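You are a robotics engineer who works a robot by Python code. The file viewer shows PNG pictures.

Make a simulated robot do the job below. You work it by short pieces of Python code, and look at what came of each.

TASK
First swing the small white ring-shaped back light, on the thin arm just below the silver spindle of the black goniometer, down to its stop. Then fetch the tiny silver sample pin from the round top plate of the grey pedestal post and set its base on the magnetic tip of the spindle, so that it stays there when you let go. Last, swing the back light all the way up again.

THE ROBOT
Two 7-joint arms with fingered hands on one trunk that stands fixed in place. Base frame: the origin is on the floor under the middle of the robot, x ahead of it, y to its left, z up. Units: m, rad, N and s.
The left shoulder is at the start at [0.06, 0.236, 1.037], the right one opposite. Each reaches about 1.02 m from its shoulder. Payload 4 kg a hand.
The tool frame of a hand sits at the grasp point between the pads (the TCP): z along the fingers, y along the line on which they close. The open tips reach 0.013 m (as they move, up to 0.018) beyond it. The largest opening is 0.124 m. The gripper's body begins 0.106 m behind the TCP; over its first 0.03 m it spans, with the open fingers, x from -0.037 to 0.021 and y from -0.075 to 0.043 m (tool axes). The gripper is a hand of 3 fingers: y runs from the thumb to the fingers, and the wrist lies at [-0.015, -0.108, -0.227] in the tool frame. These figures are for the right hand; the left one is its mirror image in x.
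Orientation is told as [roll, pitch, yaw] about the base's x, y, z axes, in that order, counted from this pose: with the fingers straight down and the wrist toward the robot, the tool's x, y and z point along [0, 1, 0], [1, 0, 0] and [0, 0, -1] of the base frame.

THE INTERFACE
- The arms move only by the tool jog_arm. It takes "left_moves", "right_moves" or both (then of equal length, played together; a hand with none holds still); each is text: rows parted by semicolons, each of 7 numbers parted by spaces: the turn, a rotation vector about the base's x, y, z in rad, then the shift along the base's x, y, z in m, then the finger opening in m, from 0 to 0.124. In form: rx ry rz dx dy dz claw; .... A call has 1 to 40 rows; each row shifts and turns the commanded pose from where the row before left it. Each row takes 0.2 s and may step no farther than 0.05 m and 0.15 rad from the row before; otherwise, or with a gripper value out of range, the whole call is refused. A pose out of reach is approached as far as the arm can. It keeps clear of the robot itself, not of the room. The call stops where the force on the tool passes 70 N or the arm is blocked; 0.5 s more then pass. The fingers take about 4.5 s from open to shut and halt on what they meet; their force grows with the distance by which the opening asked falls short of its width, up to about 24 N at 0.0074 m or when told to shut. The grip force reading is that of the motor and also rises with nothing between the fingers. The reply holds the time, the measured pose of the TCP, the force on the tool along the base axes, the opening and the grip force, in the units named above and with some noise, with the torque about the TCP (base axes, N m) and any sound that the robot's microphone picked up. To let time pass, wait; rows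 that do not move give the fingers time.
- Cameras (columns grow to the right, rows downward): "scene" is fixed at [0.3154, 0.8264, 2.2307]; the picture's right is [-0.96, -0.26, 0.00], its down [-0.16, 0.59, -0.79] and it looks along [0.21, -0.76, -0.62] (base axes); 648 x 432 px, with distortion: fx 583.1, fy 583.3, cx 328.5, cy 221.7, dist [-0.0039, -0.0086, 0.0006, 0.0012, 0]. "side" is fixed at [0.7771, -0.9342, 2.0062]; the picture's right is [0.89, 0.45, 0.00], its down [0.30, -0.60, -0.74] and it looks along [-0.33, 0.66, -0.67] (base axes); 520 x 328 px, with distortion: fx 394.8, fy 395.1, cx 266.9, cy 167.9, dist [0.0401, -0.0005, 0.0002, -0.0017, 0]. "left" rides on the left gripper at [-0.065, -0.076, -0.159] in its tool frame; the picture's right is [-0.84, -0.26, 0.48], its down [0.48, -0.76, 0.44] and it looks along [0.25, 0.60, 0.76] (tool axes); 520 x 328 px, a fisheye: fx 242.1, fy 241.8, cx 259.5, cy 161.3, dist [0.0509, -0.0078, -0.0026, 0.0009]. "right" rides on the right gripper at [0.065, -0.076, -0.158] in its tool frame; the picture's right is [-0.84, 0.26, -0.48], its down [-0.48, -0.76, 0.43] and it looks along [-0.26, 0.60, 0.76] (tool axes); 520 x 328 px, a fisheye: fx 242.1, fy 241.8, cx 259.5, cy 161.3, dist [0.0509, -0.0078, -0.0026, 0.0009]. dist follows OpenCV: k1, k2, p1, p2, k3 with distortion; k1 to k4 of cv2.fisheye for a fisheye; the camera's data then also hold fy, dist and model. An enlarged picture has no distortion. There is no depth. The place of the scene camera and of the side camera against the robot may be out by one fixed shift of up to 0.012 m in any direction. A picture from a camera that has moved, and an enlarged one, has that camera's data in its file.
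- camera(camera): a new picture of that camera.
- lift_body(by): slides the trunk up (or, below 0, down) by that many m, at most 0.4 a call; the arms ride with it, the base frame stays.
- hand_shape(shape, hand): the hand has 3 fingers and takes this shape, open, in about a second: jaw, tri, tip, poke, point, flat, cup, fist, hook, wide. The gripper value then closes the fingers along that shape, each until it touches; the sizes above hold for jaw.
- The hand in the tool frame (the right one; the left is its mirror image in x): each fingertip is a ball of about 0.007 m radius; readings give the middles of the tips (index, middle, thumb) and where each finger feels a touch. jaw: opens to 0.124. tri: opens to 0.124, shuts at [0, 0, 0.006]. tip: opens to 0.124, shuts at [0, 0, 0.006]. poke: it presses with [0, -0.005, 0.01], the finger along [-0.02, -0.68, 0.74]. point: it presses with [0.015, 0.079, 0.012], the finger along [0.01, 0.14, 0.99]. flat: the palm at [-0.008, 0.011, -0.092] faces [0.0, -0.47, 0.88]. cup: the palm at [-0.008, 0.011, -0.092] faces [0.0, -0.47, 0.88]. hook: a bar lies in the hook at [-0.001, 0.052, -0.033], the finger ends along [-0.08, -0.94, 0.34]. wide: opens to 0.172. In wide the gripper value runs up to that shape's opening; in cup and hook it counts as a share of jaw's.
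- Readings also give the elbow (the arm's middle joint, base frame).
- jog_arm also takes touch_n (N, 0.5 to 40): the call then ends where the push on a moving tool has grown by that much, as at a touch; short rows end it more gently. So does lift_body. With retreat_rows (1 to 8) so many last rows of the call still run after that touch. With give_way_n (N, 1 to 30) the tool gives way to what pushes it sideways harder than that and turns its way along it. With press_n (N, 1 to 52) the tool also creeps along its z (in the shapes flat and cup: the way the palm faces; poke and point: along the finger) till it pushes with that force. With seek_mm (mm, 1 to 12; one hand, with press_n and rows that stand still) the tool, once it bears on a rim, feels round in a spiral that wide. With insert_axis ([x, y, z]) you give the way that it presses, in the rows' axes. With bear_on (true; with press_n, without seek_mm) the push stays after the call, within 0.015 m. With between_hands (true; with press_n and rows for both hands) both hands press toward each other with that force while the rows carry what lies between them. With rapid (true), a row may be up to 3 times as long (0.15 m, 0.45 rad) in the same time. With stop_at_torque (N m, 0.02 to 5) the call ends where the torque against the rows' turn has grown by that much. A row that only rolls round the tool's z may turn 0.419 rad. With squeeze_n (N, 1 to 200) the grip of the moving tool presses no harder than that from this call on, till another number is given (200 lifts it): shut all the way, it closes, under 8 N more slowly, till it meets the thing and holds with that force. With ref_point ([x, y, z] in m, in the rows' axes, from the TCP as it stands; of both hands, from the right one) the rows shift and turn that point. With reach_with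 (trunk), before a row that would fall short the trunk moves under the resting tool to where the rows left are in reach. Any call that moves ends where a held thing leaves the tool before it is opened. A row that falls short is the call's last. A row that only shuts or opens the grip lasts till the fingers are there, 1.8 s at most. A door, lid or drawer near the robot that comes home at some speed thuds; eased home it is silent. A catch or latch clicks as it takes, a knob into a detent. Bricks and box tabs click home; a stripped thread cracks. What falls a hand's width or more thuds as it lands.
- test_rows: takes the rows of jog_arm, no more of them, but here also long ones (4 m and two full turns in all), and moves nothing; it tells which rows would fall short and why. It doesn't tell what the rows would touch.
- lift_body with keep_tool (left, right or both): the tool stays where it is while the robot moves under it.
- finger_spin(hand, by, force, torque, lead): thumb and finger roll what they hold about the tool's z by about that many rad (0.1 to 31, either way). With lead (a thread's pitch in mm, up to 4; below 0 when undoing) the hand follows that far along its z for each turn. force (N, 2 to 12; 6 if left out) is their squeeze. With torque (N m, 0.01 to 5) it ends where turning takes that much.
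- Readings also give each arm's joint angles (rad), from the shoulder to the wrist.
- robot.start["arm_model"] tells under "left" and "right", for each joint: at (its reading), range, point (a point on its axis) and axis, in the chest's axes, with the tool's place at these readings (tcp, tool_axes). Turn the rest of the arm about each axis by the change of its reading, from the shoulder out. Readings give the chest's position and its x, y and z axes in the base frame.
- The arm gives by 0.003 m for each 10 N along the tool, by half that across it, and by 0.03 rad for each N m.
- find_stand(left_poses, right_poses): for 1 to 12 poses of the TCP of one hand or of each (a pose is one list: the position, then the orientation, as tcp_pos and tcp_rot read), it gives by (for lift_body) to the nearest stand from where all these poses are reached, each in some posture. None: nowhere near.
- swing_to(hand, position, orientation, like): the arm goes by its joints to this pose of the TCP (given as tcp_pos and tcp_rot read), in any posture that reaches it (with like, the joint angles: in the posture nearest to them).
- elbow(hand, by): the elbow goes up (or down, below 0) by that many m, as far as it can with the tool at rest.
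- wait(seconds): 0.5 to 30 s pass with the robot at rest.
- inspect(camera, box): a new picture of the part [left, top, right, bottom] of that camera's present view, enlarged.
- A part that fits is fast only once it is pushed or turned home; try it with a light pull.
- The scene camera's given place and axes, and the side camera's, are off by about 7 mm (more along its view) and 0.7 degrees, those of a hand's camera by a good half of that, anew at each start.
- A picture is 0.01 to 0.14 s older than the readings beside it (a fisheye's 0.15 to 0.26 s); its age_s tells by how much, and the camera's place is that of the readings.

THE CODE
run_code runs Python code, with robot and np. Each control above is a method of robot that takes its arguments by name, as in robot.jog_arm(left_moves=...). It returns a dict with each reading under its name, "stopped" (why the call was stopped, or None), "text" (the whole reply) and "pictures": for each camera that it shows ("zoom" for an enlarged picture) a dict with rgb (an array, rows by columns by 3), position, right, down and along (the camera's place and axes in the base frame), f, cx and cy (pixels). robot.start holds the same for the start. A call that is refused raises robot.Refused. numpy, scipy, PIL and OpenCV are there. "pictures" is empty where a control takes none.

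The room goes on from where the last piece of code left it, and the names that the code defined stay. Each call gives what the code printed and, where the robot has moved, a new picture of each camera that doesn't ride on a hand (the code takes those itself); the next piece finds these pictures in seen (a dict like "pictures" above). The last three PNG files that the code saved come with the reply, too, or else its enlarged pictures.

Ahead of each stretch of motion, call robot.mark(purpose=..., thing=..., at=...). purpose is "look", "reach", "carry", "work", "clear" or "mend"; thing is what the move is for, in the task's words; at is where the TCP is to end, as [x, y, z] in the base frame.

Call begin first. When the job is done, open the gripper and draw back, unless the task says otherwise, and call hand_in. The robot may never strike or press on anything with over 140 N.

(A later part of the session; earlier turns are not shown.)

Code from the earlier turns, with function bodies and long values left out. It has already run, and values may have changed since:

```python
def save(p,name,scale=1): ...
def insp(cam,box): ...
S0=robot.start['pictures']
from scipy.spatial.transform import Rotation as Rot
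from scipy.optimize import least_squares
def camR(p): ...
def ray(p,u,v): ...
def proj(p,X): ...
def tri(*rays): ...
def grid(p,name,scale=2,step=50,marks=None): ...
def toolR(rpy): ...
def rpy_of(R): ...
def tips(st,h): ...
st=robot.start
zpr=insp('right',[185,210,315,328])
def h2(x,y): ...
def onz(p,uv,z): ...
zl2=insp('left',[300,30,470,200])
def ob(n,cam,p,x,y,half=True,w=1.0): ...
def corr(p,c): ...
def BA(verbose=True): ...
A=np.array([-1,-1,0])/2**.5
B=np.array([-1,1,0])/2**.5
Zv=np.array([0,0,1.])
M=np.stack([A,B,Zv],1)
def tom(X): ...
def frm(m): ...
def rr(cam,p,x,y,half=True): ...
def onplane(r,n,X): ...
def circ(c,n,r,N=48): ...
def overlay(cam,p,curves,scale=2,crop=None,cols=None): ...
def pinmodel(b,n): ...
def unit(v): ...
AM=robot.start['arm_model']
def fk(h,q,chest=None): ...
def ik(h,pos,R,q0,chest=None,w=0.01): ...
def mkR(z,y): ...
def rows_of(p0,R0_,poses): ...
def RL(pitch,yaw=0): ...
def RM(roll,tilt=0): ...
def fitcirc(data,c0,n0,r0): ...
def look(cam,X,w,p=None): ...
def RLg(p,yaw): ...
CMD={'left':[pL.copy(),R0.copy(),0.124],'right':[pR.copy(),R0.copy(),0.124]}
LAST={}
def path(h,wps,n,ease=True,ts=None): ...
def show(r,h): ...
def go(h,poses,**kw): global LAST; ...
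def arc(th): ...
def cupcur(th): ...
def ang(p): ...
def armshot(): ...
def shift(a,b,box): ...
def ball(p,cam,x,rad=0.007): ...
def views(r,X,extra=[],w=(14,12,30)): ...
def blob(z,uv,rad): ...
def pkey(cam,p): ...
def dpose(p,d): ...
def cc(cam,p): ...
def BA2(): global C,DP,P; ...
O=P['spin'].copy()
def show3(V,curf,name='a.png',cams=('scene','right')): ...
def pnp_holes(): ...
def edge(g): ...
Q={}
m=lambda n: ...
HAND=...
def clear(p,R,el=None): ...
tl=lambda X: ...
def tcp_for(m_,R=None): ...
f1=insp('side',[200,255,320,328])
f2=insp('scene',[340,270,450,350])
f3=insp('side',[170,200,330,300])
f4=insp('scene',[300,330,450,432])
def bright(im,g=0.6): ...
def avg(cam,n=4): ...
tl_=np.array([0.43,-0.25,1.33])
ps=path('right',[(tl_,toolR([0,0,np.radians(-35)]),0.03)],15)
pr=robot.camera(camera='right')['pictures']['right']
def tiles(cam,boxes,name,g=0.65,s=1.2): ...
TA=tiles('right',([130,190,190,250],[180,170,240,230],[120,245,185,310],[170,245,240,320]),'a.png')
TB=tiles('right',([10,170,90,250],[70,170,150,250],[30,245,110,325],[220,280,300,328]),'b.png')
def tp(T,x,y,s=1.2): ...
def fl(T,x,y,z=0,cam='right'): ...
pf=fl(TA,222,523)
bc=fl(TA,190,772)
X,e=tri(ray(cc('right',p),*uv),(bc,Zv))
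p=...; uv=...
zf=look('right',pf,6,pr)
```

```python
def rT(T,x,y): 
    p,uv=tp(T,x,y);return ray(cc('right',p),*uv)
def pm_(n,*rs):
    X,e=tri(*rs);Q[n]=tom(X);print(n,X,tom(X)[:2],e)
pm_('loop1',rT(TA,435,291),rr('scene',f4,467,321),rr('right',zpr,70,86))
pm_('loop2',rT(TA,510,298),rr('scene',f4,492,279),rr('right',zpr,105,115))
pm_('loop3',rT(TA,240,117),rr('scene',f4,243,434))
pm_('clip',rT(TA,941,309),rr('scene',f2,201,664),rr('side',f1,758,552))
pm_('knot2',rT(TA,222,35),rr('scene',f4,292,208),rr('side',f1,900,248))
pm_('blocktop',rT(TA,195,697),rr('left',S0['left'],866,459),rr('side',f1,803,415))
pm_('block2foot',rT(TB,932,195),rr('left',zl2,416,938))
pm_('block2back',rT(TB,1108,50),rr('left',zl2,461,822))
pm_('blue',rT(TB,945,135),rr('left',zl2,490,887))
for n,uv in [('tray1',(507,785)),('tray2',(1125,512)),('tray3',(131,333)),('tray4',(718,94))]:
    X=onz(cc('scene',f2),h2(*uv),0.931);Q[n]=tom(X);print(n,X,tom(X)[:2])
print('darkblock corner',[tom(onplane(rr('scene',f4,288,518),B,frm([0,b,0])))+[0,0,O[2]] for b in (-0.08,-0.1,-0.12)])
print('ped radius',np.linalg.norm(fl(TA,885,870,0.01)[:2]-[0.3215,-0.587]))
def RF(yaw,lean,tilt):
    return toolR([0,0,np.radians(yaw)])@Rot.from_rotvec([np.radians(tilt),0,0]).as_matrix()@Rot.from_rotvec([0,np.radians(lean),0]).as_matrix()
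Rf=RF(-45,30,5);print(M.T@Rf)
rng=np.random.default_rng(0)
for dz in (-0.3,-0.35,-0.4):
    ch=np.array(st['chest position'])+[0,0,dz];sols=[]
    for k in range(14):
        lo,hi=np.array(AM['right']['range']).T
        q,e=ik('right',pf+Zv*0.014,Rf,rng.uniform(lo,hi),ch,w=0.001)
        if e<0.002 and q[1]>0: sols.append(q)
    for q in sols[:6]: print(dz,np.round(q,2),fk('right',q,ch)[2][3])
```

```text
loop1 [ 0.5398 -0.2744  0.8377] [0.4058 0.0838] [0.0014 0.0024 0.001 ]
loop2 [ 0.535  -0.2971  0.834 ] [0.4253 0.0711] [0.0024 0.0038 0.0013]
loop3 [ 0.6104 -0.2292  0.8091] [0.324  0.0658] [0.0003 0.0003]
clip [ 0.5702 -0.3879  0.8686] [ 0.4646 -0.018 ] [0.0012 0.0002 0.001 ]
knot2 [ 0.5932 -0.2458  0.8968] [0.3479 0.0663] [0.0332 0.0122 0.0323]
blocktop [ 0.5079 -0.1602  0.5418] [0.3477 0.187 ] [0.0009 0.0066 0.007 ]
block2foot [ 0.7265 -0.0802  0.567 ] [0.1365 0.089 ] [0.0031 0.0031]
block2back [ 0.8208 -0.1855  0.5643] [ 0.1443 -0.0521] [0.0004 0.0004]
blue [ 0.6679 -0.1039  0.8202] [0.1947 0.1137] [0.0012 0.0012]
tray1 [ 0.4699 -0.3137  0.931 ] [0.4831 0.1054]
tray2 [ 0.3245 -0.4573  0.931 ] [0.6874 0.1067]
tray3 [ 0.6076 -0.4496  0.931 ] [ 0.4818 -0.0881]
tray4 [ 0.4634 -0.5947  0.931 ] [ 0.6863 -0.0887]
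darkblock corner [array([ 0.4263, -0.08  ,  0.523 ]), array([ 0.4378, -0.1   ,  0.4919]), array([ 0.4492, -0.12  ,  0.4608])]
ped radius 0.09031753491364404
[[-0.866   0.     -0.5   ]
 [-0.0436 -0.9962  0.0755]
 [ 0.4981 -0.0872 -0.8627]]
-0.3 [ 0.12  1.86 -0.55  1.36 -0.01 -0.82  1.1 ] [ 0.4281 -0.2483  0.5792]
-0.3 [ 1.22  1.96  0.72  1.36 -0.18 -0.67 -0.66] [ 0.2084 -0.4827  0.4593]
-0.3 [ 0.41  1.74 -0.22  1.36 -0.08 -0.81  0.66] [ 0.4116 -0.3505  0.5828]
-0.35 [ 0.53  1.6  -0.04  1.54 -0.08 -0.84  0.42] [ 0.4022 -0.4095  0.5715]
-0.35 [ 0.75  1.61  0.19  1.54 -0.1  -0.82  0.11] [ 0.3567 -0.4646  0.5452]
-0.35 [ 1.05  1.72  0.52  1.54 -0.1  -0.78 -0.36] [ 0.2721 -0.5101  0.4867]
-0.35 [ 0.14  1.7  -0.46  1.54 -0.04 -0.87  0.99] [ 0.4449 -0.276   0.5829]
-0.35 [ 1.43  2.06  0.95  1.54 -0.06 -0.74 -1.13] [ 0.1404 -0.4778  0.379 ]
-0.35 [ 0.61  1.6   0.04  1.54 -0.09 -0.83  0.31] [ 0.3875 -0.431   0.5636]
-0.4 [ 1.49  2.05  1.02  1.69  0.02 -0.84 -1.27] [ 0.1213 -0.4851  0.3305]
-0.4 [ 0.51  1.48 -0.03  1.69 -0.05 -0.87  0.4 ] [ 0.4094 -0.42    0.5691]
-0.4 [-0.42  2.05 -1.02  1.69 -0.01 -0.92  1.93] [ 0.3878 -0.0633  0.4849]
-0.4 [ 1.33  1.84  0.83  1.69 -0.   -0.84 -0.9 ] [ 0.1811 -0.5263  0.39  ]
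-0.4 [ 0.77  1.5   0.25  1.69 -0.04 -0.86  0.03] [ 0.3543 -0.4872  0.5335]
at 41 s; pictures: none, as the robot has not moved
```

```python
def mz(X):
    m_=tom(X);m_[...,2]+=O[2];return m_
BOX={'granite':([-0.9,-0.9,0],[0.349,0.186,0.567]),'block2':([-0.3,-0.06,0.5],[0.145,0.095,1.1]),'dark':([-0.9,-0.9,0.52],[0.43,-0.05,1.1]),
'tray':([0.48,-0.09,0.885],[0.69,0.108,0.936]),'cables':([0.15,-0.06,0.80],[0.47,0.092,1.2]),'blue':([-0.1,0,0.8],[0.21,0.135,1.2]),'hose':([0.3,-0.06,1.1],[0.5,0.04,1.27])}
def sdf(X):
    m_=mz(X);d={}
    for k,(lo,hi) in BOX.items():
        q=np.maximum(np.array(lo)-m_,m_-np.array(hi));d[k]=np.linalg.norm(np.maximum(q,0),axis=-1)+np.minimum(q.max(-1),0)
    def cyl(c,r_,z0,z1):
        q=np.stack([np.linalg.norm(X[:,:2]-c,axis=1)-r_,np.maximum(z0-X[:,2],X[:,2]-z1)],1);return np.linalg.norm(np.maximum(q,0),axis=1)+np.minimum(q.max(1),0)
    d['ped']=cyl([0.3215,-0.587],0.095,0,1.0);d['plate']=cyl([0.3215,-0.587],0.136,1.0,1.033);d['base']=cyl([0,0],0.325,0,0.27)
    q=np.stack([(X[:,:2]-[0.27,0.42])@A[:2],-(X[:,:2]-[0.27,0.42])@B[:2]],1);d['cabinet']=np.linalg.norm(np.maximum(q,0),axis=1)+np.minimum(q.max(1),0)
    return d
def armclear(h,q,ch,n=3):
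    p,R,J=fk(h,q,ch);sx=np.array([1 if h=='right' else -1,1,1])
    segs={k:(p+R@(np.array(a)*sx),p+R@(np.array(b)*sx),r_) for k,(a,b,r_) in HAND.items()}
    segs['fore']=(J[3],J[5],0.055);segs['upper']=(J[1],J[3],0.06);res=[]
    for k,(a,b,r_) in segs.items():
        for o,d in sdf(a+(b-a)*np.linspace(0,1,15)[:,None]).items(): res.append((round(float(d.min()-r_),3),k,o))
    return sorted(res)[:n]
def sim(h,q,ps,ch,every=2):
    q=np.array(q)
    for i,(p,R,g) in enumerate(ps):
        q,e=ik(h,p,R,q,ch)
        if i%every==every-1 or i==len(ps)-1: print(i,np.round(p,3),np.round(q,2),round(e,3),np.round(fk(h,q,ch)[2][3],2),armclear(h,q,ch,2))
    return q
ch0=np.array(st['chest position']);DZ=-0.33;ch1=ch0+[0,0,DZ]
lp=CMD['left'][0]+B*0.125+Zv*0.02
psL=path('left',[(lp,CMD['left'][1],0.06)],10);qL=sim('left',LAST['left_joint angles'],psL,ch0,5);print(armclear('left',qL,ch1),armclear('left',qL,(ch0+ch1)/2))
rp=np.array([0.43,-0.16,1.30]);Rr1=RF(-40,0,0)
psR=path('right',[(rp,Rr1,0.016)],10);qR=sim('right',LAST['right_joint angles'],psR,ch0,5);print(armclear('right',qR,ch1))
keep=CMD['right'];CMD['right']=[rp+[0,0,DZ],Rr1,0.016]
Rf=RF(-55,30,5)
wd=[(np.array([0.42,-0.15,0.65]),RF(-45,3,3),0.02),(np.array([0.42,-0.19,0.35]),RF(-50,12,5),0.02),(np.array([0.50,-0.265,0.16]),RF(-55,25,5),0.02),(pf+Zv*0.07+A*0.02,Rf,0.02)]
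psD=path('right',wd,36);qD=sim('right',qR,psD,ch1);CMD['right']=keep
```

```text
4 [0.779 0.074 1.299] [-0.11  0.39  0.13  1.79 -0.46 -0.94 -0.21] 0.0 [0.25 0.33 1.38] [(0.032, 'upper', 'cabinet'), (0.037, 'fore', 'cabinet')]
9 [0.734 0.118 1.309] [-0.06  0.25  0.11  1.92 -0.52 -0.96 -0.14] 0.0 [0.2  0.35 1.39] [(0.034, 'fore', 'cabinet'), (0.039, 'upper', 'cabinet')]
[(0.034, 'fore', 'cabinet'), (0.039, 'upper', 'cabinet'), (0.071, 'idx1', 'blue')] [(0.034, 'fore', 'cabinet'), (0.039, 'upper', 'cabinet'), (0.071, 'idx1', 'blue')]
4 [ 0.43  -0.205  1.315] [ 0.62 -0.27  1.09  1.65 -0.64  1.45  1.05] 0.0 [ 0.01 -0.29  1.43] [(0.135, 'mid2', 'hose'), (0.135, 'mid3', 'hose')]
9 [ 0.43 -0.16  1.3 ] [ 0.77 -0.23  1.36  1.66 -0.68  1.51  1.23] 0.0 [ 0.03 -0.29  1.43] [(0.155, 'mid2', 'cables'), (0.155, 'mid3', 'hose')]
[(0.089, 'mid2', 'cables'), (0.089, 'mid3', 'cables'), (0.104, 'idx2', 'cables')]
1 [ 0.43  -0.16   0.962] [ 0.76 -0.23  1.34  1.68 -0.68  1.49  1.24] 0.0 [ 0.03 -0.29  1.1 ] [(0.089, 'mid3', 'cables'), (0.09, 'mid2', 'cables')]
3 [ 0.429 -0.158  0.94 ] [ 0.73 -0.25  1.3   1.75 -0.67  1.43  1.27] 0.0 [ 0.02 -0.29  1.1 ] [(0.09, 'mid3', 'cables'), (0.091, 'mid2', 'cables')]
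5 [ 0.429 -0.156  0.904] [ 0.71 -0.27  1.26  1.86 -0.66  1.35  1.32] 0.0 [ 0.01 -0.29  1.1 ] [(0.092, 'mid3', 'cables'), (0.093, 'mid2', 'cables')]
7 [ 0.428 -0.154  0.854] [ 0.72 -0.27  1.26  1.99 -0.67  1.24  1.41] 0.0 [ 0.01 -0.28  1.1 ] [(0.095, 'mid2', 'cables'), (0.095, 'mid3', 'cables')]
9 [ 0.426 -0.151  0.793] [ 0.78 -0.26  1.32  2.13 -0.71  1.12  1.54] 0.0 [ 0.02 -0.28  1.1 ] [(0.097, 'mid3', 'cables'), (0.098, 'mid2', 'cables')]
11 [ 0.424 -0.15   0.723] [ 1.01 -0.27  1.52  2.28 -0.76  0.95  1.69] 0.0 [ 0.04 -0.26  1.1 ] [(0.107, 'mid3', 'cables'), (0.108, 'mid2', 'cables')]
13 [ 0.42  -0.15   0.644] [ 1.3  -0.42  1.73  2.42 -0.75  0.67  1.79] 0.0 [ 0.05 -0.2   1.1 ] [(0.098, 'idx1', 'granite'), (0.101, 'idx2', 'granite')]
15 [ 0.414 -0.154  0.56 ] [ 1.53 -0.68  1.87  2.55 -0.75  0.28  1.94] 0.0 [ 0.09 -0.09  1.08] [(0.059, 'idx2', 'granite'), (0.06, 'idx3', 'granite')]
17 [ 0.411 -0.164  0.476] [ 1.73 -1.01  2.    2.57 -0.66 -0.07  2.04] 0.045 [0.15 0.01 1.01] [(0.048, 'idx2', 'granite'), (0.048, 'idx3', 'granite')]
19 [ 0.414 -0.179  0.394] [ 1.87 -1.36  2.1   2.57 -0.47 -0.43  2.08] 0.038 [0.21 0.09 0.89] [(0.057, 'idx2', 'granite'), (0.057, 'idx3', 'granite')]
21 [ 0.426 -0.199  0.32 ] [ 2.12 -1.47  2.28  2.53 -0.05 -0.66  1.75] 0.0 [0.3  0.06 0.83] [(0.07, 'idx1', 'granite'), (0.07, 'idx2', 'granite')]
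23 [ 0.448 -0.224  0.255] [ 2.25 -1.47  2.37  2.43  0.14 -0.66  1.6 ] 0.129 [0.33 0.03 0.82] [(0.053, 'idx1', 'granite'), (0.058, 'idx2', 'granite')]
25 [ 0.475 -0.248  0.199] [ 2.25 -1.47  2.38  2.36  0.21 -0.57  1.59] 0.314 [0.33 0.03 0.82] [(0.034, 'idx1', 'granite'), (0.04, 'idx2', 'granite')]
27 [ 0.505 -0.268  0.153] [ 2.25 -1.47  2.37  2.31  0.26 -0.51  1.59] 0.473 [0.33 0.03 0.82] [(0.018, 'idx1', 'granite'), (0.022, 'th1', 'granite')]
29 [ 0.532 -0.283  0.117] [ 2.25 -1.47  2.36  2.27  0.28 -0.47  1.58] 0.602 [0.33 0.03 0.82] [(0.005, 'idx1', 'granite'), (0.008, 'th1', 'granite')]
31 [ 0.553 -0.294  0.091] [ 2.25 -1.47  2.36  2.25  0.3  -0.45  1.57] 0.697 [0.33 0.03 0.82] [(-0.004, 'idx1', 'granite'), (-0.001, 'th1', 'granite')]
33 [ 0.566 -0.301  0.075] [ 2.25 -1.47  2.35  2.23  0.31 -0.43  1.56] 0.756 [0.33 0.03 0.82] [(-0.01, 'idx1', 'granite'), (-0.007, 'th1', 'granite')]
35 [ 0.571 -0.303  0.07 ] [ 2.25 -1.47  2.35  2.23  0.31 -0.43  1.56] 0.775 [0.33 0.03 0.82] [(-0.011, 'idx1', 'granite'), (-0.009, 'th1', 'granite')]
at 41 s; pictures: none, as the robot has not moved
```

```python
lp=np.array([0.67,0.06,1.38])
psL=path('left',[(CMD['left'][0]+B*0.06+A*0.015+Zv*0.025,CMD['left'][1],0.06),(lp,CMD['left'][1],0.06)],10);qL=sim('left',LAST['left_joint angles'],psL,ch0,2);print(armclear('left',qL,ch1),fk('left',qL,ch1)[2][5])
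def ike(h,pos,R,el,q0,ch):
    lo,hi=np.array(AM[h]['range']).T
    def f(q):
        p,Rq,J=fk(h,q,ch);return np.r_[(p-pos)*3,Rot.from_matrix(Rq@R.T).as_rotvec(),0.02*(J[3]-el)]
    s=least_squares(f,q0,bounds=(lo,hi));return s.x,np.linalg.norm(s.fun[:6])
q0=np.array(LAST['right_joint angles'])
k1p=np.array([0.42,-0.17,0.68]);k1R=RF(-45,5,0)
qK1,e=ike('right',k1p,k1R,np.array([0.33,-0.2,1.33]),[0,0.8,-0.5,2.2,0,-0.3,1],ch0);print(qK1,e,fk('right',qK1,ch0)[2][[3,5]])
for s in np.linspace(0,1,11):
    q=q0+(qK1-q0)*s;print(round(s,1),fk('right',q,ch0)[0],fk('right',q,ch0)[2][5],armclear('right',q,ch0,2))
for s in (0.3,0.6,1): print('lift',armclear('right',qK1,ch0+[0,0,DZ*s],2))
keep=CMD['right'];CMD['right']=[k1p+[0,0,DZ],k1R,0.016]
wd=[(np.array([0.47,-0.26,0.2]),RF(-52,22,3),0.02),(pf+Zv*0.08+A*0.035,Rf,0.02)]
psD=path('right',wd,16);qD=sim('right',qK1,psD,ch1);CMD['right']=keep
for yw,ln in [(-45,30),(-55,30),(-35,30),(-45,40),(-55,40),(-65,40)]:
    q,e=ik('right',pf+Zv*0.013,RF(yw,ln,5),qD,ch1);print(yw,ln,np.round(q,2),fk('right',q,ch1)[2][3],armclear('right',q,ch1,4))
```

```text
1 [0.809 0.04  1.296] [-0.16  0.49  0.14  1.67 -0.42 -0.91 -0.26] 0.0 [0.28 0.31 1.36] [(0.049, 'upper', 'cabinet'), (0.054, 'fore', 'cabinet')]
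3 [0.772 0.061 1.313] [-0.14  0.38  0.14  1.79 -0.43 -0.91 -0.24] 0.0 [0.24 0.33 1.38] [(0.037, 'upper', 'cabinet'), (0.042, 'fore', 'cabinet')]
5 [0.724 0.068 1.342] [-0.16  0.24  0.15  1.9  -0.39 -0.88 -0.25] 0.0 [0.19 0.34 1.4 ] [(0.052, 'fore', 'cabinet'), (0.052, 'upper', 'cabinet')]
7 [0.685 0.063 1.369] [-0.19  0.14  0.17  1.96 -0.33 -0.84 -0.28] 0.0 [0.15 0.35 1.41] [(0.065, 'fore', 'cabinet'), (0.075, 'upper', 'cabinet')]
9 [0.67 0.06 1.38] [-0.2   0.11  0.18  1.98 -0.31 -0.82 -0.3 ] 0.0 [0.14 0.35 1.41] [(0.071, 'fore', 'cabinet'), (0.084, 'upper', 'cabinet')]
[(0.071, 'fore', 'cabinet'), (0.075, 'idx1', 'blue'), (0.081, 'th1', 'blue')] [0.456  0.1762 0.9878]
[-0.4372  0.9621 -0.1747  2.514   0.9574 -0.9226  0.2456] 1.6566301799622135e-05 [[ 0.3795 -0.1704  1.2696]
 [ 0.3194 -0.1185  0.9046]]
0.0 [ 0.428  -0.2496  1.3311] [ 0.3311 -0.1999  1.5577] [(0.122, 'mid2', 'hose'), (0.122, 'mid3', 'hose')]
0.1 [ 0.479  -0.205   1.2682] [ 0.384  -0.2256  1.5001] [(0.073, 'mid2', 'hose'), (0.073, 'mid3', 'hose')]
0.2 [ 0.5153 -0.1489  1.2097] [ 0.4308 -0.2325  1.4312] [(0.037, 'mid2', 'cables'), (0.037, 'mid3', 'cables')]
0.3 [ 0.5401 -0.0914  1.1537] [ 0.4666 -0.2232  1.3548] [(0.036, 'mid3', 'cables'), (0.04, 'palm', 'cables')]
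0.4 [ 0.5563 -0.0405  1.0949] [ 0.4873 -0.2024  1.2745] [(0.029, 'mid3', 'blue'), (0.03, 'mid2', 'blue')]
0.5 [ 0.5641 -0.0022  1.0273] [ 0.4911 -0.1755  1.1942] [(0.031, 'palm', 'blue'), (0.033, 'mid3', 'blue')]
0.6 [0.5609 0.018  0.9482] [ 0.4781 -0.1484  1.1175] [(0.046, 'palm', 'blue'), (0.05, 'mid3', 'blue')]
0.7 [0.5434 0.0142 0.861 ] [ 0.4504 -0.1261  1.0477] [(0.069, 'palm', 'blue'), (0.07, 'idx3', 'blue')]
0.8 [ 0.5106 -0.0188  0.7764] [ 0.4117 -0.1127  0.9876] [(0.095, 'idx3', 'blue'), (0.095, 'mid3', 'blue')]
0.9 [ 0.4665 -0.0823  0.7104] [ 0.3664 -0.1101  0.9394] [(0.116, 'fore', 'cables'), (0.119, 'mid3', 'cables')]
1.0 [ 0.42 -0.17  0.68] [ 0.3194 -0.1185  0.9046] [(0.112, 'mid3', 'cables'), (0.115, 'idx3', 'cables')]
lift [(0.063, 'idx2', 'granite'), (0.065, 'idx1', 'granite')]
lift [(0.052, 'idx3', 'granite'), (0.053, 'idx2', 'granite')]
lift [(0.052, 'idx3', 'granite'), (0.053, 'idx2', 'granite')]
1 [ 0.422 -0.177  0.34 ] [-0.4   0.99 -0.18  2.51  0.89 -0.95  0.3 ] 0.0 [ 0.39 -0.18  0.93] [(0.055, 'idx2', 'granite'), (0.055, 'idx3', 'granite')]
3 [ 0.429 -0.196  0.31 ] [-0.29  1.06 -0.19  2.49  0.73 -1.01  0.42] 0.0 [ 0.41 -0.2   0.89] [(0.063, 'idx2', 'granite'), (0.063, 'upper', 'tray')]
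5 [ 0.442 -0.223  0.266] [-0.13  1.17 -0.22  2.42  0.52 -1.1   0.55] 0.0 [ 0.44 -0.24  0.84] [(0.028, 'upper', 'cables'), (0.032, 'upper', 'tray')]
7 [ 0.463 -0.253  0.214] [ 0.03  1.28 -0.26  2.3   0.32 -1.15  0.65] 0.0 [ 0.45 -0.28  0.77] [(-0.006, 'upper', 'cables'), (-0.001, 'fore', 'cables')]
9 [ 0.494 -0.278  0.162] [ 0.14  1.37 -0.28  2.12  0.2  -1.11  0.71] 0.0 [ 0.45 -0.31  0.73] [(0.023, 'upper', 'cables'), (0.028, 'fore', 'cables')]
11 [ 0.528 -0.297  0.119] [ 0.22  1.45 -0.28  1.93  0.13 -1.04  0.74] 0.0 [ 0.45 -0.33  0.69] [(0.063, 'upper', 'cables'), (0.064, 'idx1', 'granite')]
13 [ 0.552 -0.31   0.09 ] [ 0.27  1.5  -0.28  1.79  0.09 -0.98  0.77] 0.0 [ 0.44 -0.34  0.66] [(0.055, 'idx1', 'granite'), (0.059, 'th1', 'granite')]
15 [ 0.56  -0.314  0.08 ] [ 0.29  1.52 -0.28  1.74  0.08 -0.96  0.78] 0.0 [ 0.44 -0.35  0.65] [(0.052, 'idx1', 'granite'), (0.056, 'th1', 'granite')]
-45 30 [ 0.31  1.69 -0.3   1.47 -0.06 -0.84  0.76] [ 0.4296 -0.3297  0.5838] [(0.016, 'idx1', 'granite'), (0.023, 'idx2', 'granite'), (0.023, 'th1', 'granite'), (0.031, 'mid1', 'granite')]
-55 30 [ 0.29  1.7  -0.26  1.48  0.14 -0.88  0.74] [ 0.4316 -0.3199  0.5827] [(0.017, 'idx1', 'granite'), (0.021, 'th1', 'granite'), (0.025, 'cam', 'granite'), (0.027, 'idx2', 'granite')]
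-35 30 [ 0.33  1.68 -0.33  1.43 -0.27 -0.81  0.8 ] [ 0.4272 -0.3389  0.584 ] [(0.015, 'idx1', 'granite'), (0.019, 'idx2', 'granite'), (0.025, 'th1', 'granite'), (0.028, 'idx3', 'granite')]
-45 40 [ 0.4   1.73 -0.29  1.42 -0.24 -0.97  0.92] [ 0.4132 -0.3536  0.5589] [(0.016, 'idx1', 'granite'), (0.022, 'th1', 'granite'), (0.026, 'idx2', 'granite'), (0.03, 'mid1', 'granite')]
-55 40 [ 0.39  1.74 -0.24  1.46 -0.04 -1.01  0.89] [ 0.4152 -0.3448  0.5569] [(0.017, 'idx1', 'granite'), (0.02, 'th1', 'granite'), (0.03, 'idx2', 'granite'), (0.031, 'mid1', 'granite')]
-65 40 [ 0.37  1.75 -0.18  1.47  0.15 -1.06  0.87] [ 0.4168 -0.3347  0.5537] [(0.018, 'th1', 'granite'), (0.019, 'idx1', 'granite'), (0.031, 'mid1', 'granite'), (0.032, 'th2', 'granite')]
at 41 s; pictures: none, as the robot has not moved
```

```python
DZ=-0.38;ch1=ch0+[0,0,DZ]
def armsegs(h,q,ch,keys=('mid2','th1','palm','wrist','cam')):
    p,R,J=fk(h,q,ch);sx=np.array([1 if h=='right' else -1,1,1])
    segs=[(p+R@(np.array(HAND[k][0])*sx),p+R@(np.array(HAND[k][1])*sx),HAND[k][2]) for k in keys]+[(J[3],J[5],0.055),(J[1],J[3],0.06)]
    t=np.linspace(0,1,7)[:,None]
    return np.vstack([a+(b-a)*t for a,b,r_ in segs]),np.repeat([s[2] for s in segs],7),p
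XL,rL,_=armsegs('left',qL,ch0)
def fastclear(q,ch):
    X,r_,p=armsegs('right',q,ch);d=min((v-r_).min() for v in sdf(X).values())
    dl=(np.linalg.norm(X[:,None]-(XL+ch-ch0)[None],axis=2)-r_[:,None]-rL[None]).min()
    Y=X[:-7]-ch;qq=np.maximum(np.array([-0.2,-0.33,-1.1])-Y,Y-np.array([0.2,0.33,-0.13]));dc=(np.linalg.norm(np.maximum(qq,0),axis=1)-r_[:-7]).min()
    return d,dl,dc,p
res=[]
for k in range(260):
    p=np.array([rng.uniform(0.38,0.5),rng.uniform(-0.2,-0.02),rng.uniform(0.55,1.0)]);yw=rng.uniform(-50,10);ln=rng.uniform(-10,25);ti=rng.uniform(-5,20);ey=rng.uniform(-0.3,-0.05)
    q1,e=ike('right',p,RF(yw,ln,ti),np.array([0.33,ey,1.33]),[0,0.8,-0.3,2.2,0,-0.3,0.5],ch0)
    if e>0.002 or q1[3]>2.42 or q1[1]<0.45: continue
    c=[fastclear(q0+(q1-q0)*s,ch0) for s in np.linspace(0,1,11)]
    a=fk('right',q0,ch0)[0];u=unit(p-a);dev=max(np.linalg.norm(np.cross(x[3]-a,u)) for x in c)
    c+=[fastclear(q1,ch0+[0,0,DZ*s]) for s in (0.33,0.66,1)]
    mm=np.min([x[:3] for x in c],0);res.append((min(mm),mm,dev,p,(yw,ln,ti),q1))
res.sort(key=lambda x:-x[0])
for x in res[:12]: print(x[1],round(x[2],3),x[3],np.round(x[4]),np.round(x[5],2),fk('right',x[5],ch0)[2][3])
```

```text
[0.0665 0.0604 0.1474] 0.31 [ 0.4218 -0.0494  0.7616] [-43.  -9.   8.] [-0.36  0.84  0.27  2.23  1.78 -1.05 -0.62] [ 0.3568 -0.2014  1.3037]
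[0.0837 0.0603 0.1601] 0.265 [ 0.4059 -0.0473  0.8201] [-41.   3.  16.] [-0.46  0.56  0.13  2.39  1.85 -0.73 -0.67] [ 0.2776 -0.2395  1.373 ]
[0.0598 0.0818 0.1648] 0.245 [ 0.4508 -0.0296  0.7309] [-9. -4. 16.] [-0.41  0.84  0.07  2.22  1.48 -0.62 -1.  ] [ 0.3542 -0.1943  1.3056]
[0.0565 0.0726 0.1568] 0.247 [ 0.4361 -0.0658  0.7543] [-12. -10.  14.] [-0.9   0.83 -0.45  2.29  1.75 -0.36 -1.11] [ 0.2707 -0.0958  1.3471]
[0.0593 0.056  0.1422] 0.283 [ 0.384  -0.0256  0.8029] [-45.   1.  19.] [-0.15  0.69  0.52  2.37  1.78 -0.94 -0.52] [ 0.3356 -0.276   1.3249]
[0.0548 0.0616 0.0642] 0.298 [ 0.4196 -0.0301  0.6397] [-19.  -9.  -1.] [-0.73  1.18 -0.09  2.23  1.26 -0.87 -0.27] [ 0.3495 -0.0386  1.231 ]
[0.0488 0.1104 0.1236] 0.256 [ 0.4153 -0.0938  0.7087] [-43.  -0.  15.] [-0.4   0.82 -0.03  2.37  1.44 -0.65 -0.33] [ 0.3545 -0.2021  1.3063]
[0.0438 0.0803 0.048 ] 0.357 [ 0.3849 -0.0231  0.5838] [-48.  -2.  -2.] [-0.7   1.35 -0.01  2.12  1.54 -0.93  0.07] [ 0.3658 -0.0139  1.1694]
[0.0422 0.094  0.156 ] 0.247 [ 0.4228 -0.0977  0.7766] [-12.  -7.  14.] [-0.21  0.66  0.24  2.39  1.49 -0.78 -1.05] [ 0.3259 -0.2735  1.3342]
[0.079  0.0417 0.1008] 0.312 [ 0.413  -0.0686  0.8015] [-49.   2.  -5.] [-0.38  0.78  0.38  2.4   1.63 -1.27 -0.2 ] [ 0.3406 -0.2059  1.3212]
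[0.0706 0.0402 0.1939] 0.271 [ 0.4204 -0.0624  0.8937] [-17.  -4.   5.] [-0.04  0.49  0.71  2.4   1.68 -1.08 -1.04] [ 0.2735 -0.3185  1.3654]
[0.035  0.0969 0.158 ] 0.2 [ 0.4848 -0.0426  0.7647] [-48.  16.  15.] [-0.93  0.83 -0.54  2.32  1.29 -0.26  0.15] [ 0.2663 -0.0917  1.3481]
at 41 s; pictures: none, as the robot has not moved
```

```python
kap=np.array([0.45,-0.13,1.03]);kaR=RF(-30,0,5)
qKa,e=ike('right',kap,kaR,np.array([0.2,-0.30,1.40]),[0,0.3,0.3,2.1,0,0.3,0.5],ch0);print(qKa,e,fk('right',qKa,ch0)[2][[3,5]])
for s in np.linspace(0,1,6):
    print(fastclear(q0+(qKa-q0)*s,ch0))
print([fastclear(qKa,ch0+[0,0,DZ*s])[:3] for s in (0.33,0.66,1)])
keep=CMD['right'];CMD['right']=[kap+[0,0,DZ],kaR,0.016]
Rf=RF(-50,33,5)
wd=[(np.array([0.425,-0.12,0.42]),RF(-35,0,3),0.02),(np.array([0.43,-0.15,0.22]),RF(-40,3,0),0.02),(np.array([0.475,-0.25,0.11]),RF(-48,18,3),0.02),(pf+Zv*0.07+A*0.035,Rf,0.02)]
psD=path('right',wd,30);qD=sim('right',qKa,psD,ch1);CMD['right']=keep
```

```text
[ 0.1722  0.1154  0.8077  2.2439 -1.0512  1.0722  1.7236] 1.490805528130635e-05 [[ 0.1375 -0.3559  1.4106]
 [ 0.3668 -0.0993  1.2652]]
(np.float64(0.12182235558497513), np.float64(0.25267848339580823), np.float64(0.46123035226237435), array([ 0.428 , -0.2496,  1.3311]))
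(np.float64(0.0775092596199728), np.float64(0.20725633373181307), np.float64(0.42399201845819307), array([ 0.4527, -0.2393,  1.2729]))
(np.float64(0.04298242782778504), np.float64(0.16284782223729535), np.float64(0.3857947560815178), array([ 0.4691, -0.22  ,  1.2124]))
(np.float64(0.03150976641112545), np.float64(0.12158862330534992), np.float64(0.3458880786217024), array([ 0.4751, -0.1936,  1.1509]))
(np.float64(0.05705186205257422), np.float64(0.0996629445907522), np.float64(0.3030315668445801), array([ 0.4692, -0.1625,  1.0897]))
(np.float64(0.09279013854920541), np.float64(0.10324968557343145), np.float64(0.2559560323010819), array([ 0.45, -0.13,  1.03]))
[(np.float64(0.09279013854920541), np.float64(0.10324968557343145), np.float64(0.2559560323010819)), (np.float64(0.09279013854920541), np.float64(0.10324968557343156), np.float64(0.2559560323010818)), (np.float64(0.08929718283394324), np.float64(0.10324968557343156), np.float64(0.2559560323010818))]
1 [ 0.449 -0.129  0.642] [ 0.17  0.13  0.8   2.26 -1.07  1.07  1.75] 0.0 [ 0.14 -0.36  1.03] [(0.083, 'mid2', 'granite'), (0.084, 'idx1', 'granite')]
3 [ 0.446 -0.128  0.618] [ 0.16  0.17  0.79  2.3  -1.14  1.06  1.85] 0.0 [ 0.16 -0.36  1.03] [(0.064, 'mid2', 'granite'), (0.066, 'mid1', 'granite')]
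5 [ 0.44  -0.126  0.58 ] [ 0.13  0.24  0.77  2.37 -1.25  1.05  2.01] 0.0 [ 0.19 -0.36  1.02] [(0.042, 'mid2', 'granite'), (0.044, 'mid3', 'granite')]
7 [ 0.434 -0.123  0.528] [ 0.09  0.37  0.71  2.43 -1.41  1.07  2.22] 0.0 [ 0.23 -0.35  1.  ] [(0.025, 'mid3', 'granite'), (0.026, 'mid2', 'granite')]
9 [ 0.428 -0.121  0.465] [ 0.06  0.55  0.63  2.49 -1.61  1.12  2.47] 0.0 [ 0.3  -0.34  0.96] [(0.033, 'mid2', 'granite'), (0.033, 'mid3', 'granite')]
11 [ 0.424 -0.12   0.391] [ 0.03  0.77  0.52  2.5  -1.84  1.2   2.71] 0.0 [ 0.36 -0.32  0.91] [(0.011, 'upper', 'tray'), (0.016, 'fore', 'tray')]
13 [ 0.424 -0.125  0.313] [ 0.04  1.    0.4   2.46 -2.06  1.29  2.91] 0.0 [ 0.42 -0.3   0.83] [(0.011, 'upper', 'tray'), (0.015, 'upper', 'cables')]
15 [ 0.428 -0.142  0.239] [ 0.13  1.2   0.32  2.38 -2.26  1.37  3.  ] 0.0 [ 0.44 -0.31  0.75] [(0.008, 'upper', 'cables'), (0.013, 'fore', 'cables')]
17 [ 0.437 -0.176  0.179] [ 0.38  1.33  0.31  2.31 -2.53  1.44  3.  ] 0.0 [ 0.43 -0.38  0.67] [(0.042, 'idx2', 'granite'), (0.042, 'idx3', 'granite')]
19 [ 0.454 -0.219  0.135] [ 0.59  1.38  0.28  2.23 -2.77  1.38  3.  ] 0.0 [ 0.4  -0.45  0.62] [(0.003, 'upper', 'ped'), (0.008, 'fore', 'ped')]
21 [ 0.48  -0.256  0.106] [ 0.71  1.38  0.29  2.12 -2.86  1.25  3.  ] 0.035 [ 0.37 -0.48  0.61] [(-0.04, 'upper', 'ped'), (-0.035, 'fore', 'ped')]
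23 [ 0.511 -0.282  0.088] [ 0.74  1.38  0.31  2.   -2.86  1.11  3.  ] 0.107 [ 0.36 -0.49  0.61] [(-0.054, 'upper', 'ped'), (-0.049, 'fore', 'ped')]
25 [ 0.537 -0.3    0.078] [ 0.77  1.38  0.33  1.91 -2.86  1.    3.  ] 0.152 [ 0.36 -0.5   0.6 ] [(-0.063, 'upper', 'ped'), (-0.058, 'fore', 'ped')]
27 [ 0.554 -0.31   0.072] [ 1.65  2.06  1.15  1.82 -2.86  0.87  1.6 ] 0.142 [ 0.07 -0.49  0.35] [(0.024, 'fore', 'ped'), (0.06, 'idx1', 'granite')]
29 [ 0.56  -0.314  0.07 ] [ 1.65  2.06  1.15  1.8  -2.86  0.85  1.61] 0.137 [ 0.07 -0.49  0.35] [(0.021, 'fore', 'ped'), (0.058, 'idx1', 'granite')]
at 41 s; pictures: none, as the robot has not moved
```

```python
import time
k3p=np.array([0.50,-0.285,0.10]);k3R=RF(-50,25,5)
qK3,e=ike('right',k3p,k3R,np.array([0.45,-0.27,0.62]),[0.2,1.5,-0.3,1.9,0,-1,0.8],ch1);print(qK3,e,fk('right',qK3,ch1)[2][3],fastclear(qK3,ch1))
lo,hi=np.array(AM['right']['range']).T
def segres(qa,qb,ch,n=9,mg=0.08):
    c=[fastclear(qa+(qb-qa)*s,ch) for s in np.linspace(0,1,n)]
    a,b=c[0][3],c[-1][3];u=unit(b-a)
    dev=np.array([np.linalg.norm(np.cross(x[3]-a,u)) for x in c]);cl=np.array([x[:3] for x in c])
    return np.r_[np.maximum(0,mg-cl).ravel()*10,np.maximum(0,dev-0.13)*10,0.1*(qb-qa),0.5*np.linalg.norm(np.diff([x[3] for x in c],axis=0),axis=1)],cl.min(0),dev.max()
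def f(x):
    a,b=x[:7],x[7:]
    lf=np.array([fastclear(a,ch0+[0,0,DZ*s])[:3] for s in (0.33,0.66)])
    return np.r_[segres(q0,a,ch0)[0],np.maximum(0,0.08-lf).ravel()*10,segres(a,b,ch1)[0],segres(b,qK3,ch1,7,0.065)[0]]
t0=time.time()
x0=np.r_[[-0.4,0.4,0,2.2,0.5,0,0.3],[-0.4,1.3,-0.3,2.3,0.7,-1,0.5]]
s=least_squares(f,x0,bounds=(np.r_[lo,lo]+0.15,np.r_[hi,hi]-0.15),max_nfev=35)
qK1,qK2=s.x[:7],s.x[7:];print(time.time()-t0)
for q,ch in [(qK1,ch0),(qK2,ch1),(qK3,ch1)]:
    p,R,J=fk('right',q,ch);print(np.round(q,2),p,rpy_of(R),J[3],J[5])
print(segres(q0,qK1,ch0,25)[1:],segres(qK1,qK2,ch1,25)[1:],segres(qK2,qK3,ch1,25)[1:])
```

```text
[ 0.0241  1.4324 -0.429   2.0679  0.1    -1.044   0.904 ] 7.528466690429632e-06 [ 0.4595 -0.2672  0.6669] (np.float64(0.0729623709075454), np.float64(0.3511995898258123), np.float64(0.10104024110151533), array([ 0.5  , -0.285,  0.1  ]))
3.498321533203125
[-0.24  0.48  0.29  2.22  0.32  0.14  0.38] [0.4328 0.1106 0.943 ] [0.778  0.44   0.1593] [ 0.2693 -0.2928  1.3735] [ 0.4271 -0.0624  1.1255]
[-0.42  1.23 -0.31  2.39  0.45 -0.71  0.6 ] [ 0.3852 -0.1376  0.1927] [ 0.1147  0.2741 -0.6479] [ 0.4204 -0.1325  0.7983] [ 0.3262 -0.1442  0.437 ]
[ 0.02  1.43 -0.43  2.07  0.1  -1.04  0.9 ] [ 0.5   -0.285  0.1  ] [ 0.4363  0.0873 -0.8727] [ 0.4595 -0.2672  0.6669] [ 0.3584 -0.2865  0.3078]
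(array([0.0666, 0.07  , 0.2117]), np.float64(0.06727306930343303)) (array([0.0624, 0.1248, 0.0688]), np.float64(0.06394788520713643)) (array([0.0421, 0.1711, 0.0688]), np.float64(0.017082528304679115))
at 41 s; pictures: none, as the robot has not moved
```

```python
robot.mark(purpose='mend',thing='sample pin',at=(pf+Zv*0.014).tolist())
r=robot.hand_shape(shape='tip',hand='right');show(r,'right')
psL=path('left',[(CMD['left'][0]+B*0.055+A*0.02+Zv*0.03,CMD['left'][1],0.06),(lp,CMD['left'][1],0.06)],16)
psR=[(CMD['right'][0],CMD['right'][1],0.02)]*16
r=robot.jog_arm(left_moves=rows_of(*CMD['left'][:2],psL),right_moves=rows_of(*CMD['right'][:2],psR));LAST=r
CMD['left'][0]=lp.copy();CMD['right'][2]=0.02
show(r,'left');show(r,'right')
pm=np.array(r['right_tcp_pos']);Rm=toolR(r['right_tcp_rot'])
W=views(r,pm+Rm@[0,0.005,-0.03],w=(36,36,60))
for cam,n in zip(W,'abc'):
    z=W[cam];save(overlay(cam,z,[ball(z,cam,x) for x in tips(r,'right')]),n+'.png')
```

```text
t 41.9 stopped None
 pos [ 0.43   -0.2492  1.33  ] m [ 0.4657  0.1792 -0.068 ] rot [0.002, 0.002, -0.614] cmd [ 0.43 -0.25  1.33] [ 0.      0.     -0.6109]
  right_contact_force [-0.1, -0.2, 0.3]
  right_moment [-0.02, -0.01, -0.05]
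  right_finger_gap 0.1175
  right_grip_force 0.2
  right_shape tip
  right_fingertips [[0.0, 0.0686, 0.0052], [-0.0084, -0.0091, -0.0554], [0.0006, -0.0642, 0.0027]]
  right_joint angles [0.56, -0.309, 0.902, 1.618, -0.593, 1.407, 0.878]
  right_elbow [-0.0034, -0.2969, 1.4272]
  trunk travel left (down, up) [-0.4, 0.19]
  chest position [0.0027, -0.0007, 1.0367]
t 46.4 stopped None
 pos [0.6706 0.062  1.3801] m [ 0.0755  0.2292 -0.0179] rot [0.879, -1.302, -1.243] cmd [0.67 0.06 1.38] [ 0.881 -1.301 -1.243]
  left_contact_force [0.9, -0.1, -0.5]
  left_moment [0.0, 0.03, 0.01]
  left_finger_gap 0.06
  left_grip_force 0.0
  left_shape jaw
  left_fingertips [[-0.0081, 0.0377, 0.0049], [0.0089, 0.0362, 0.0045], [-0.0002, -0.0389, 0.0079]]
  left_joint angles [-0.199, 0.101, 0.176, 1.981, -0.311, -0.817, -0.29]
  left_elbow [0.1393, 0.3492, 1.4128]
  left joints allow a turn about the tool's z of [2.094, -6.109]
  trunk travel left (down, up) [-0.4, 0.19]
  chest position [0.0022, -0.0006, 1.0367]
t 46.4 stopped None
 pos [ 0.428  -0.249   1.3294] m [ 0.4669  0.1808 -0.0686] rot [0.0, 0.0, -0.612] cmd [ 0.43 -0.25  1.33] [ 0.      0.     -0.6109]
  right_contact_force [0.7, 0.1, 0.4]
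  right_moment [-0.02, -0.01, 0.0]
  right_finger_gap 0.0177
  right_grip_force 0.0
  right_shape tip
  right_fingertips [[0.0005, 0.0173, 0.0049], [-0.0097, -0.007, -0.0565], [0.0023, -0.0154, 0.0079]]
  right_joint angles [0.559, -0.309, 0.899, 1.621, -0.592, 1.403, 0.876]
  right_elbow [-0.0111, -0.2963, 1.4229]
  right joints allow a turn about the tool's z of [1.396, -2.443]
  trunk travel left (down, up) [-0.4, 0.19]
  chest position [0.0022, -0.0006, 1.0367]
at 46 s; pictures: scene, side, a.png, b.png, c.png
```

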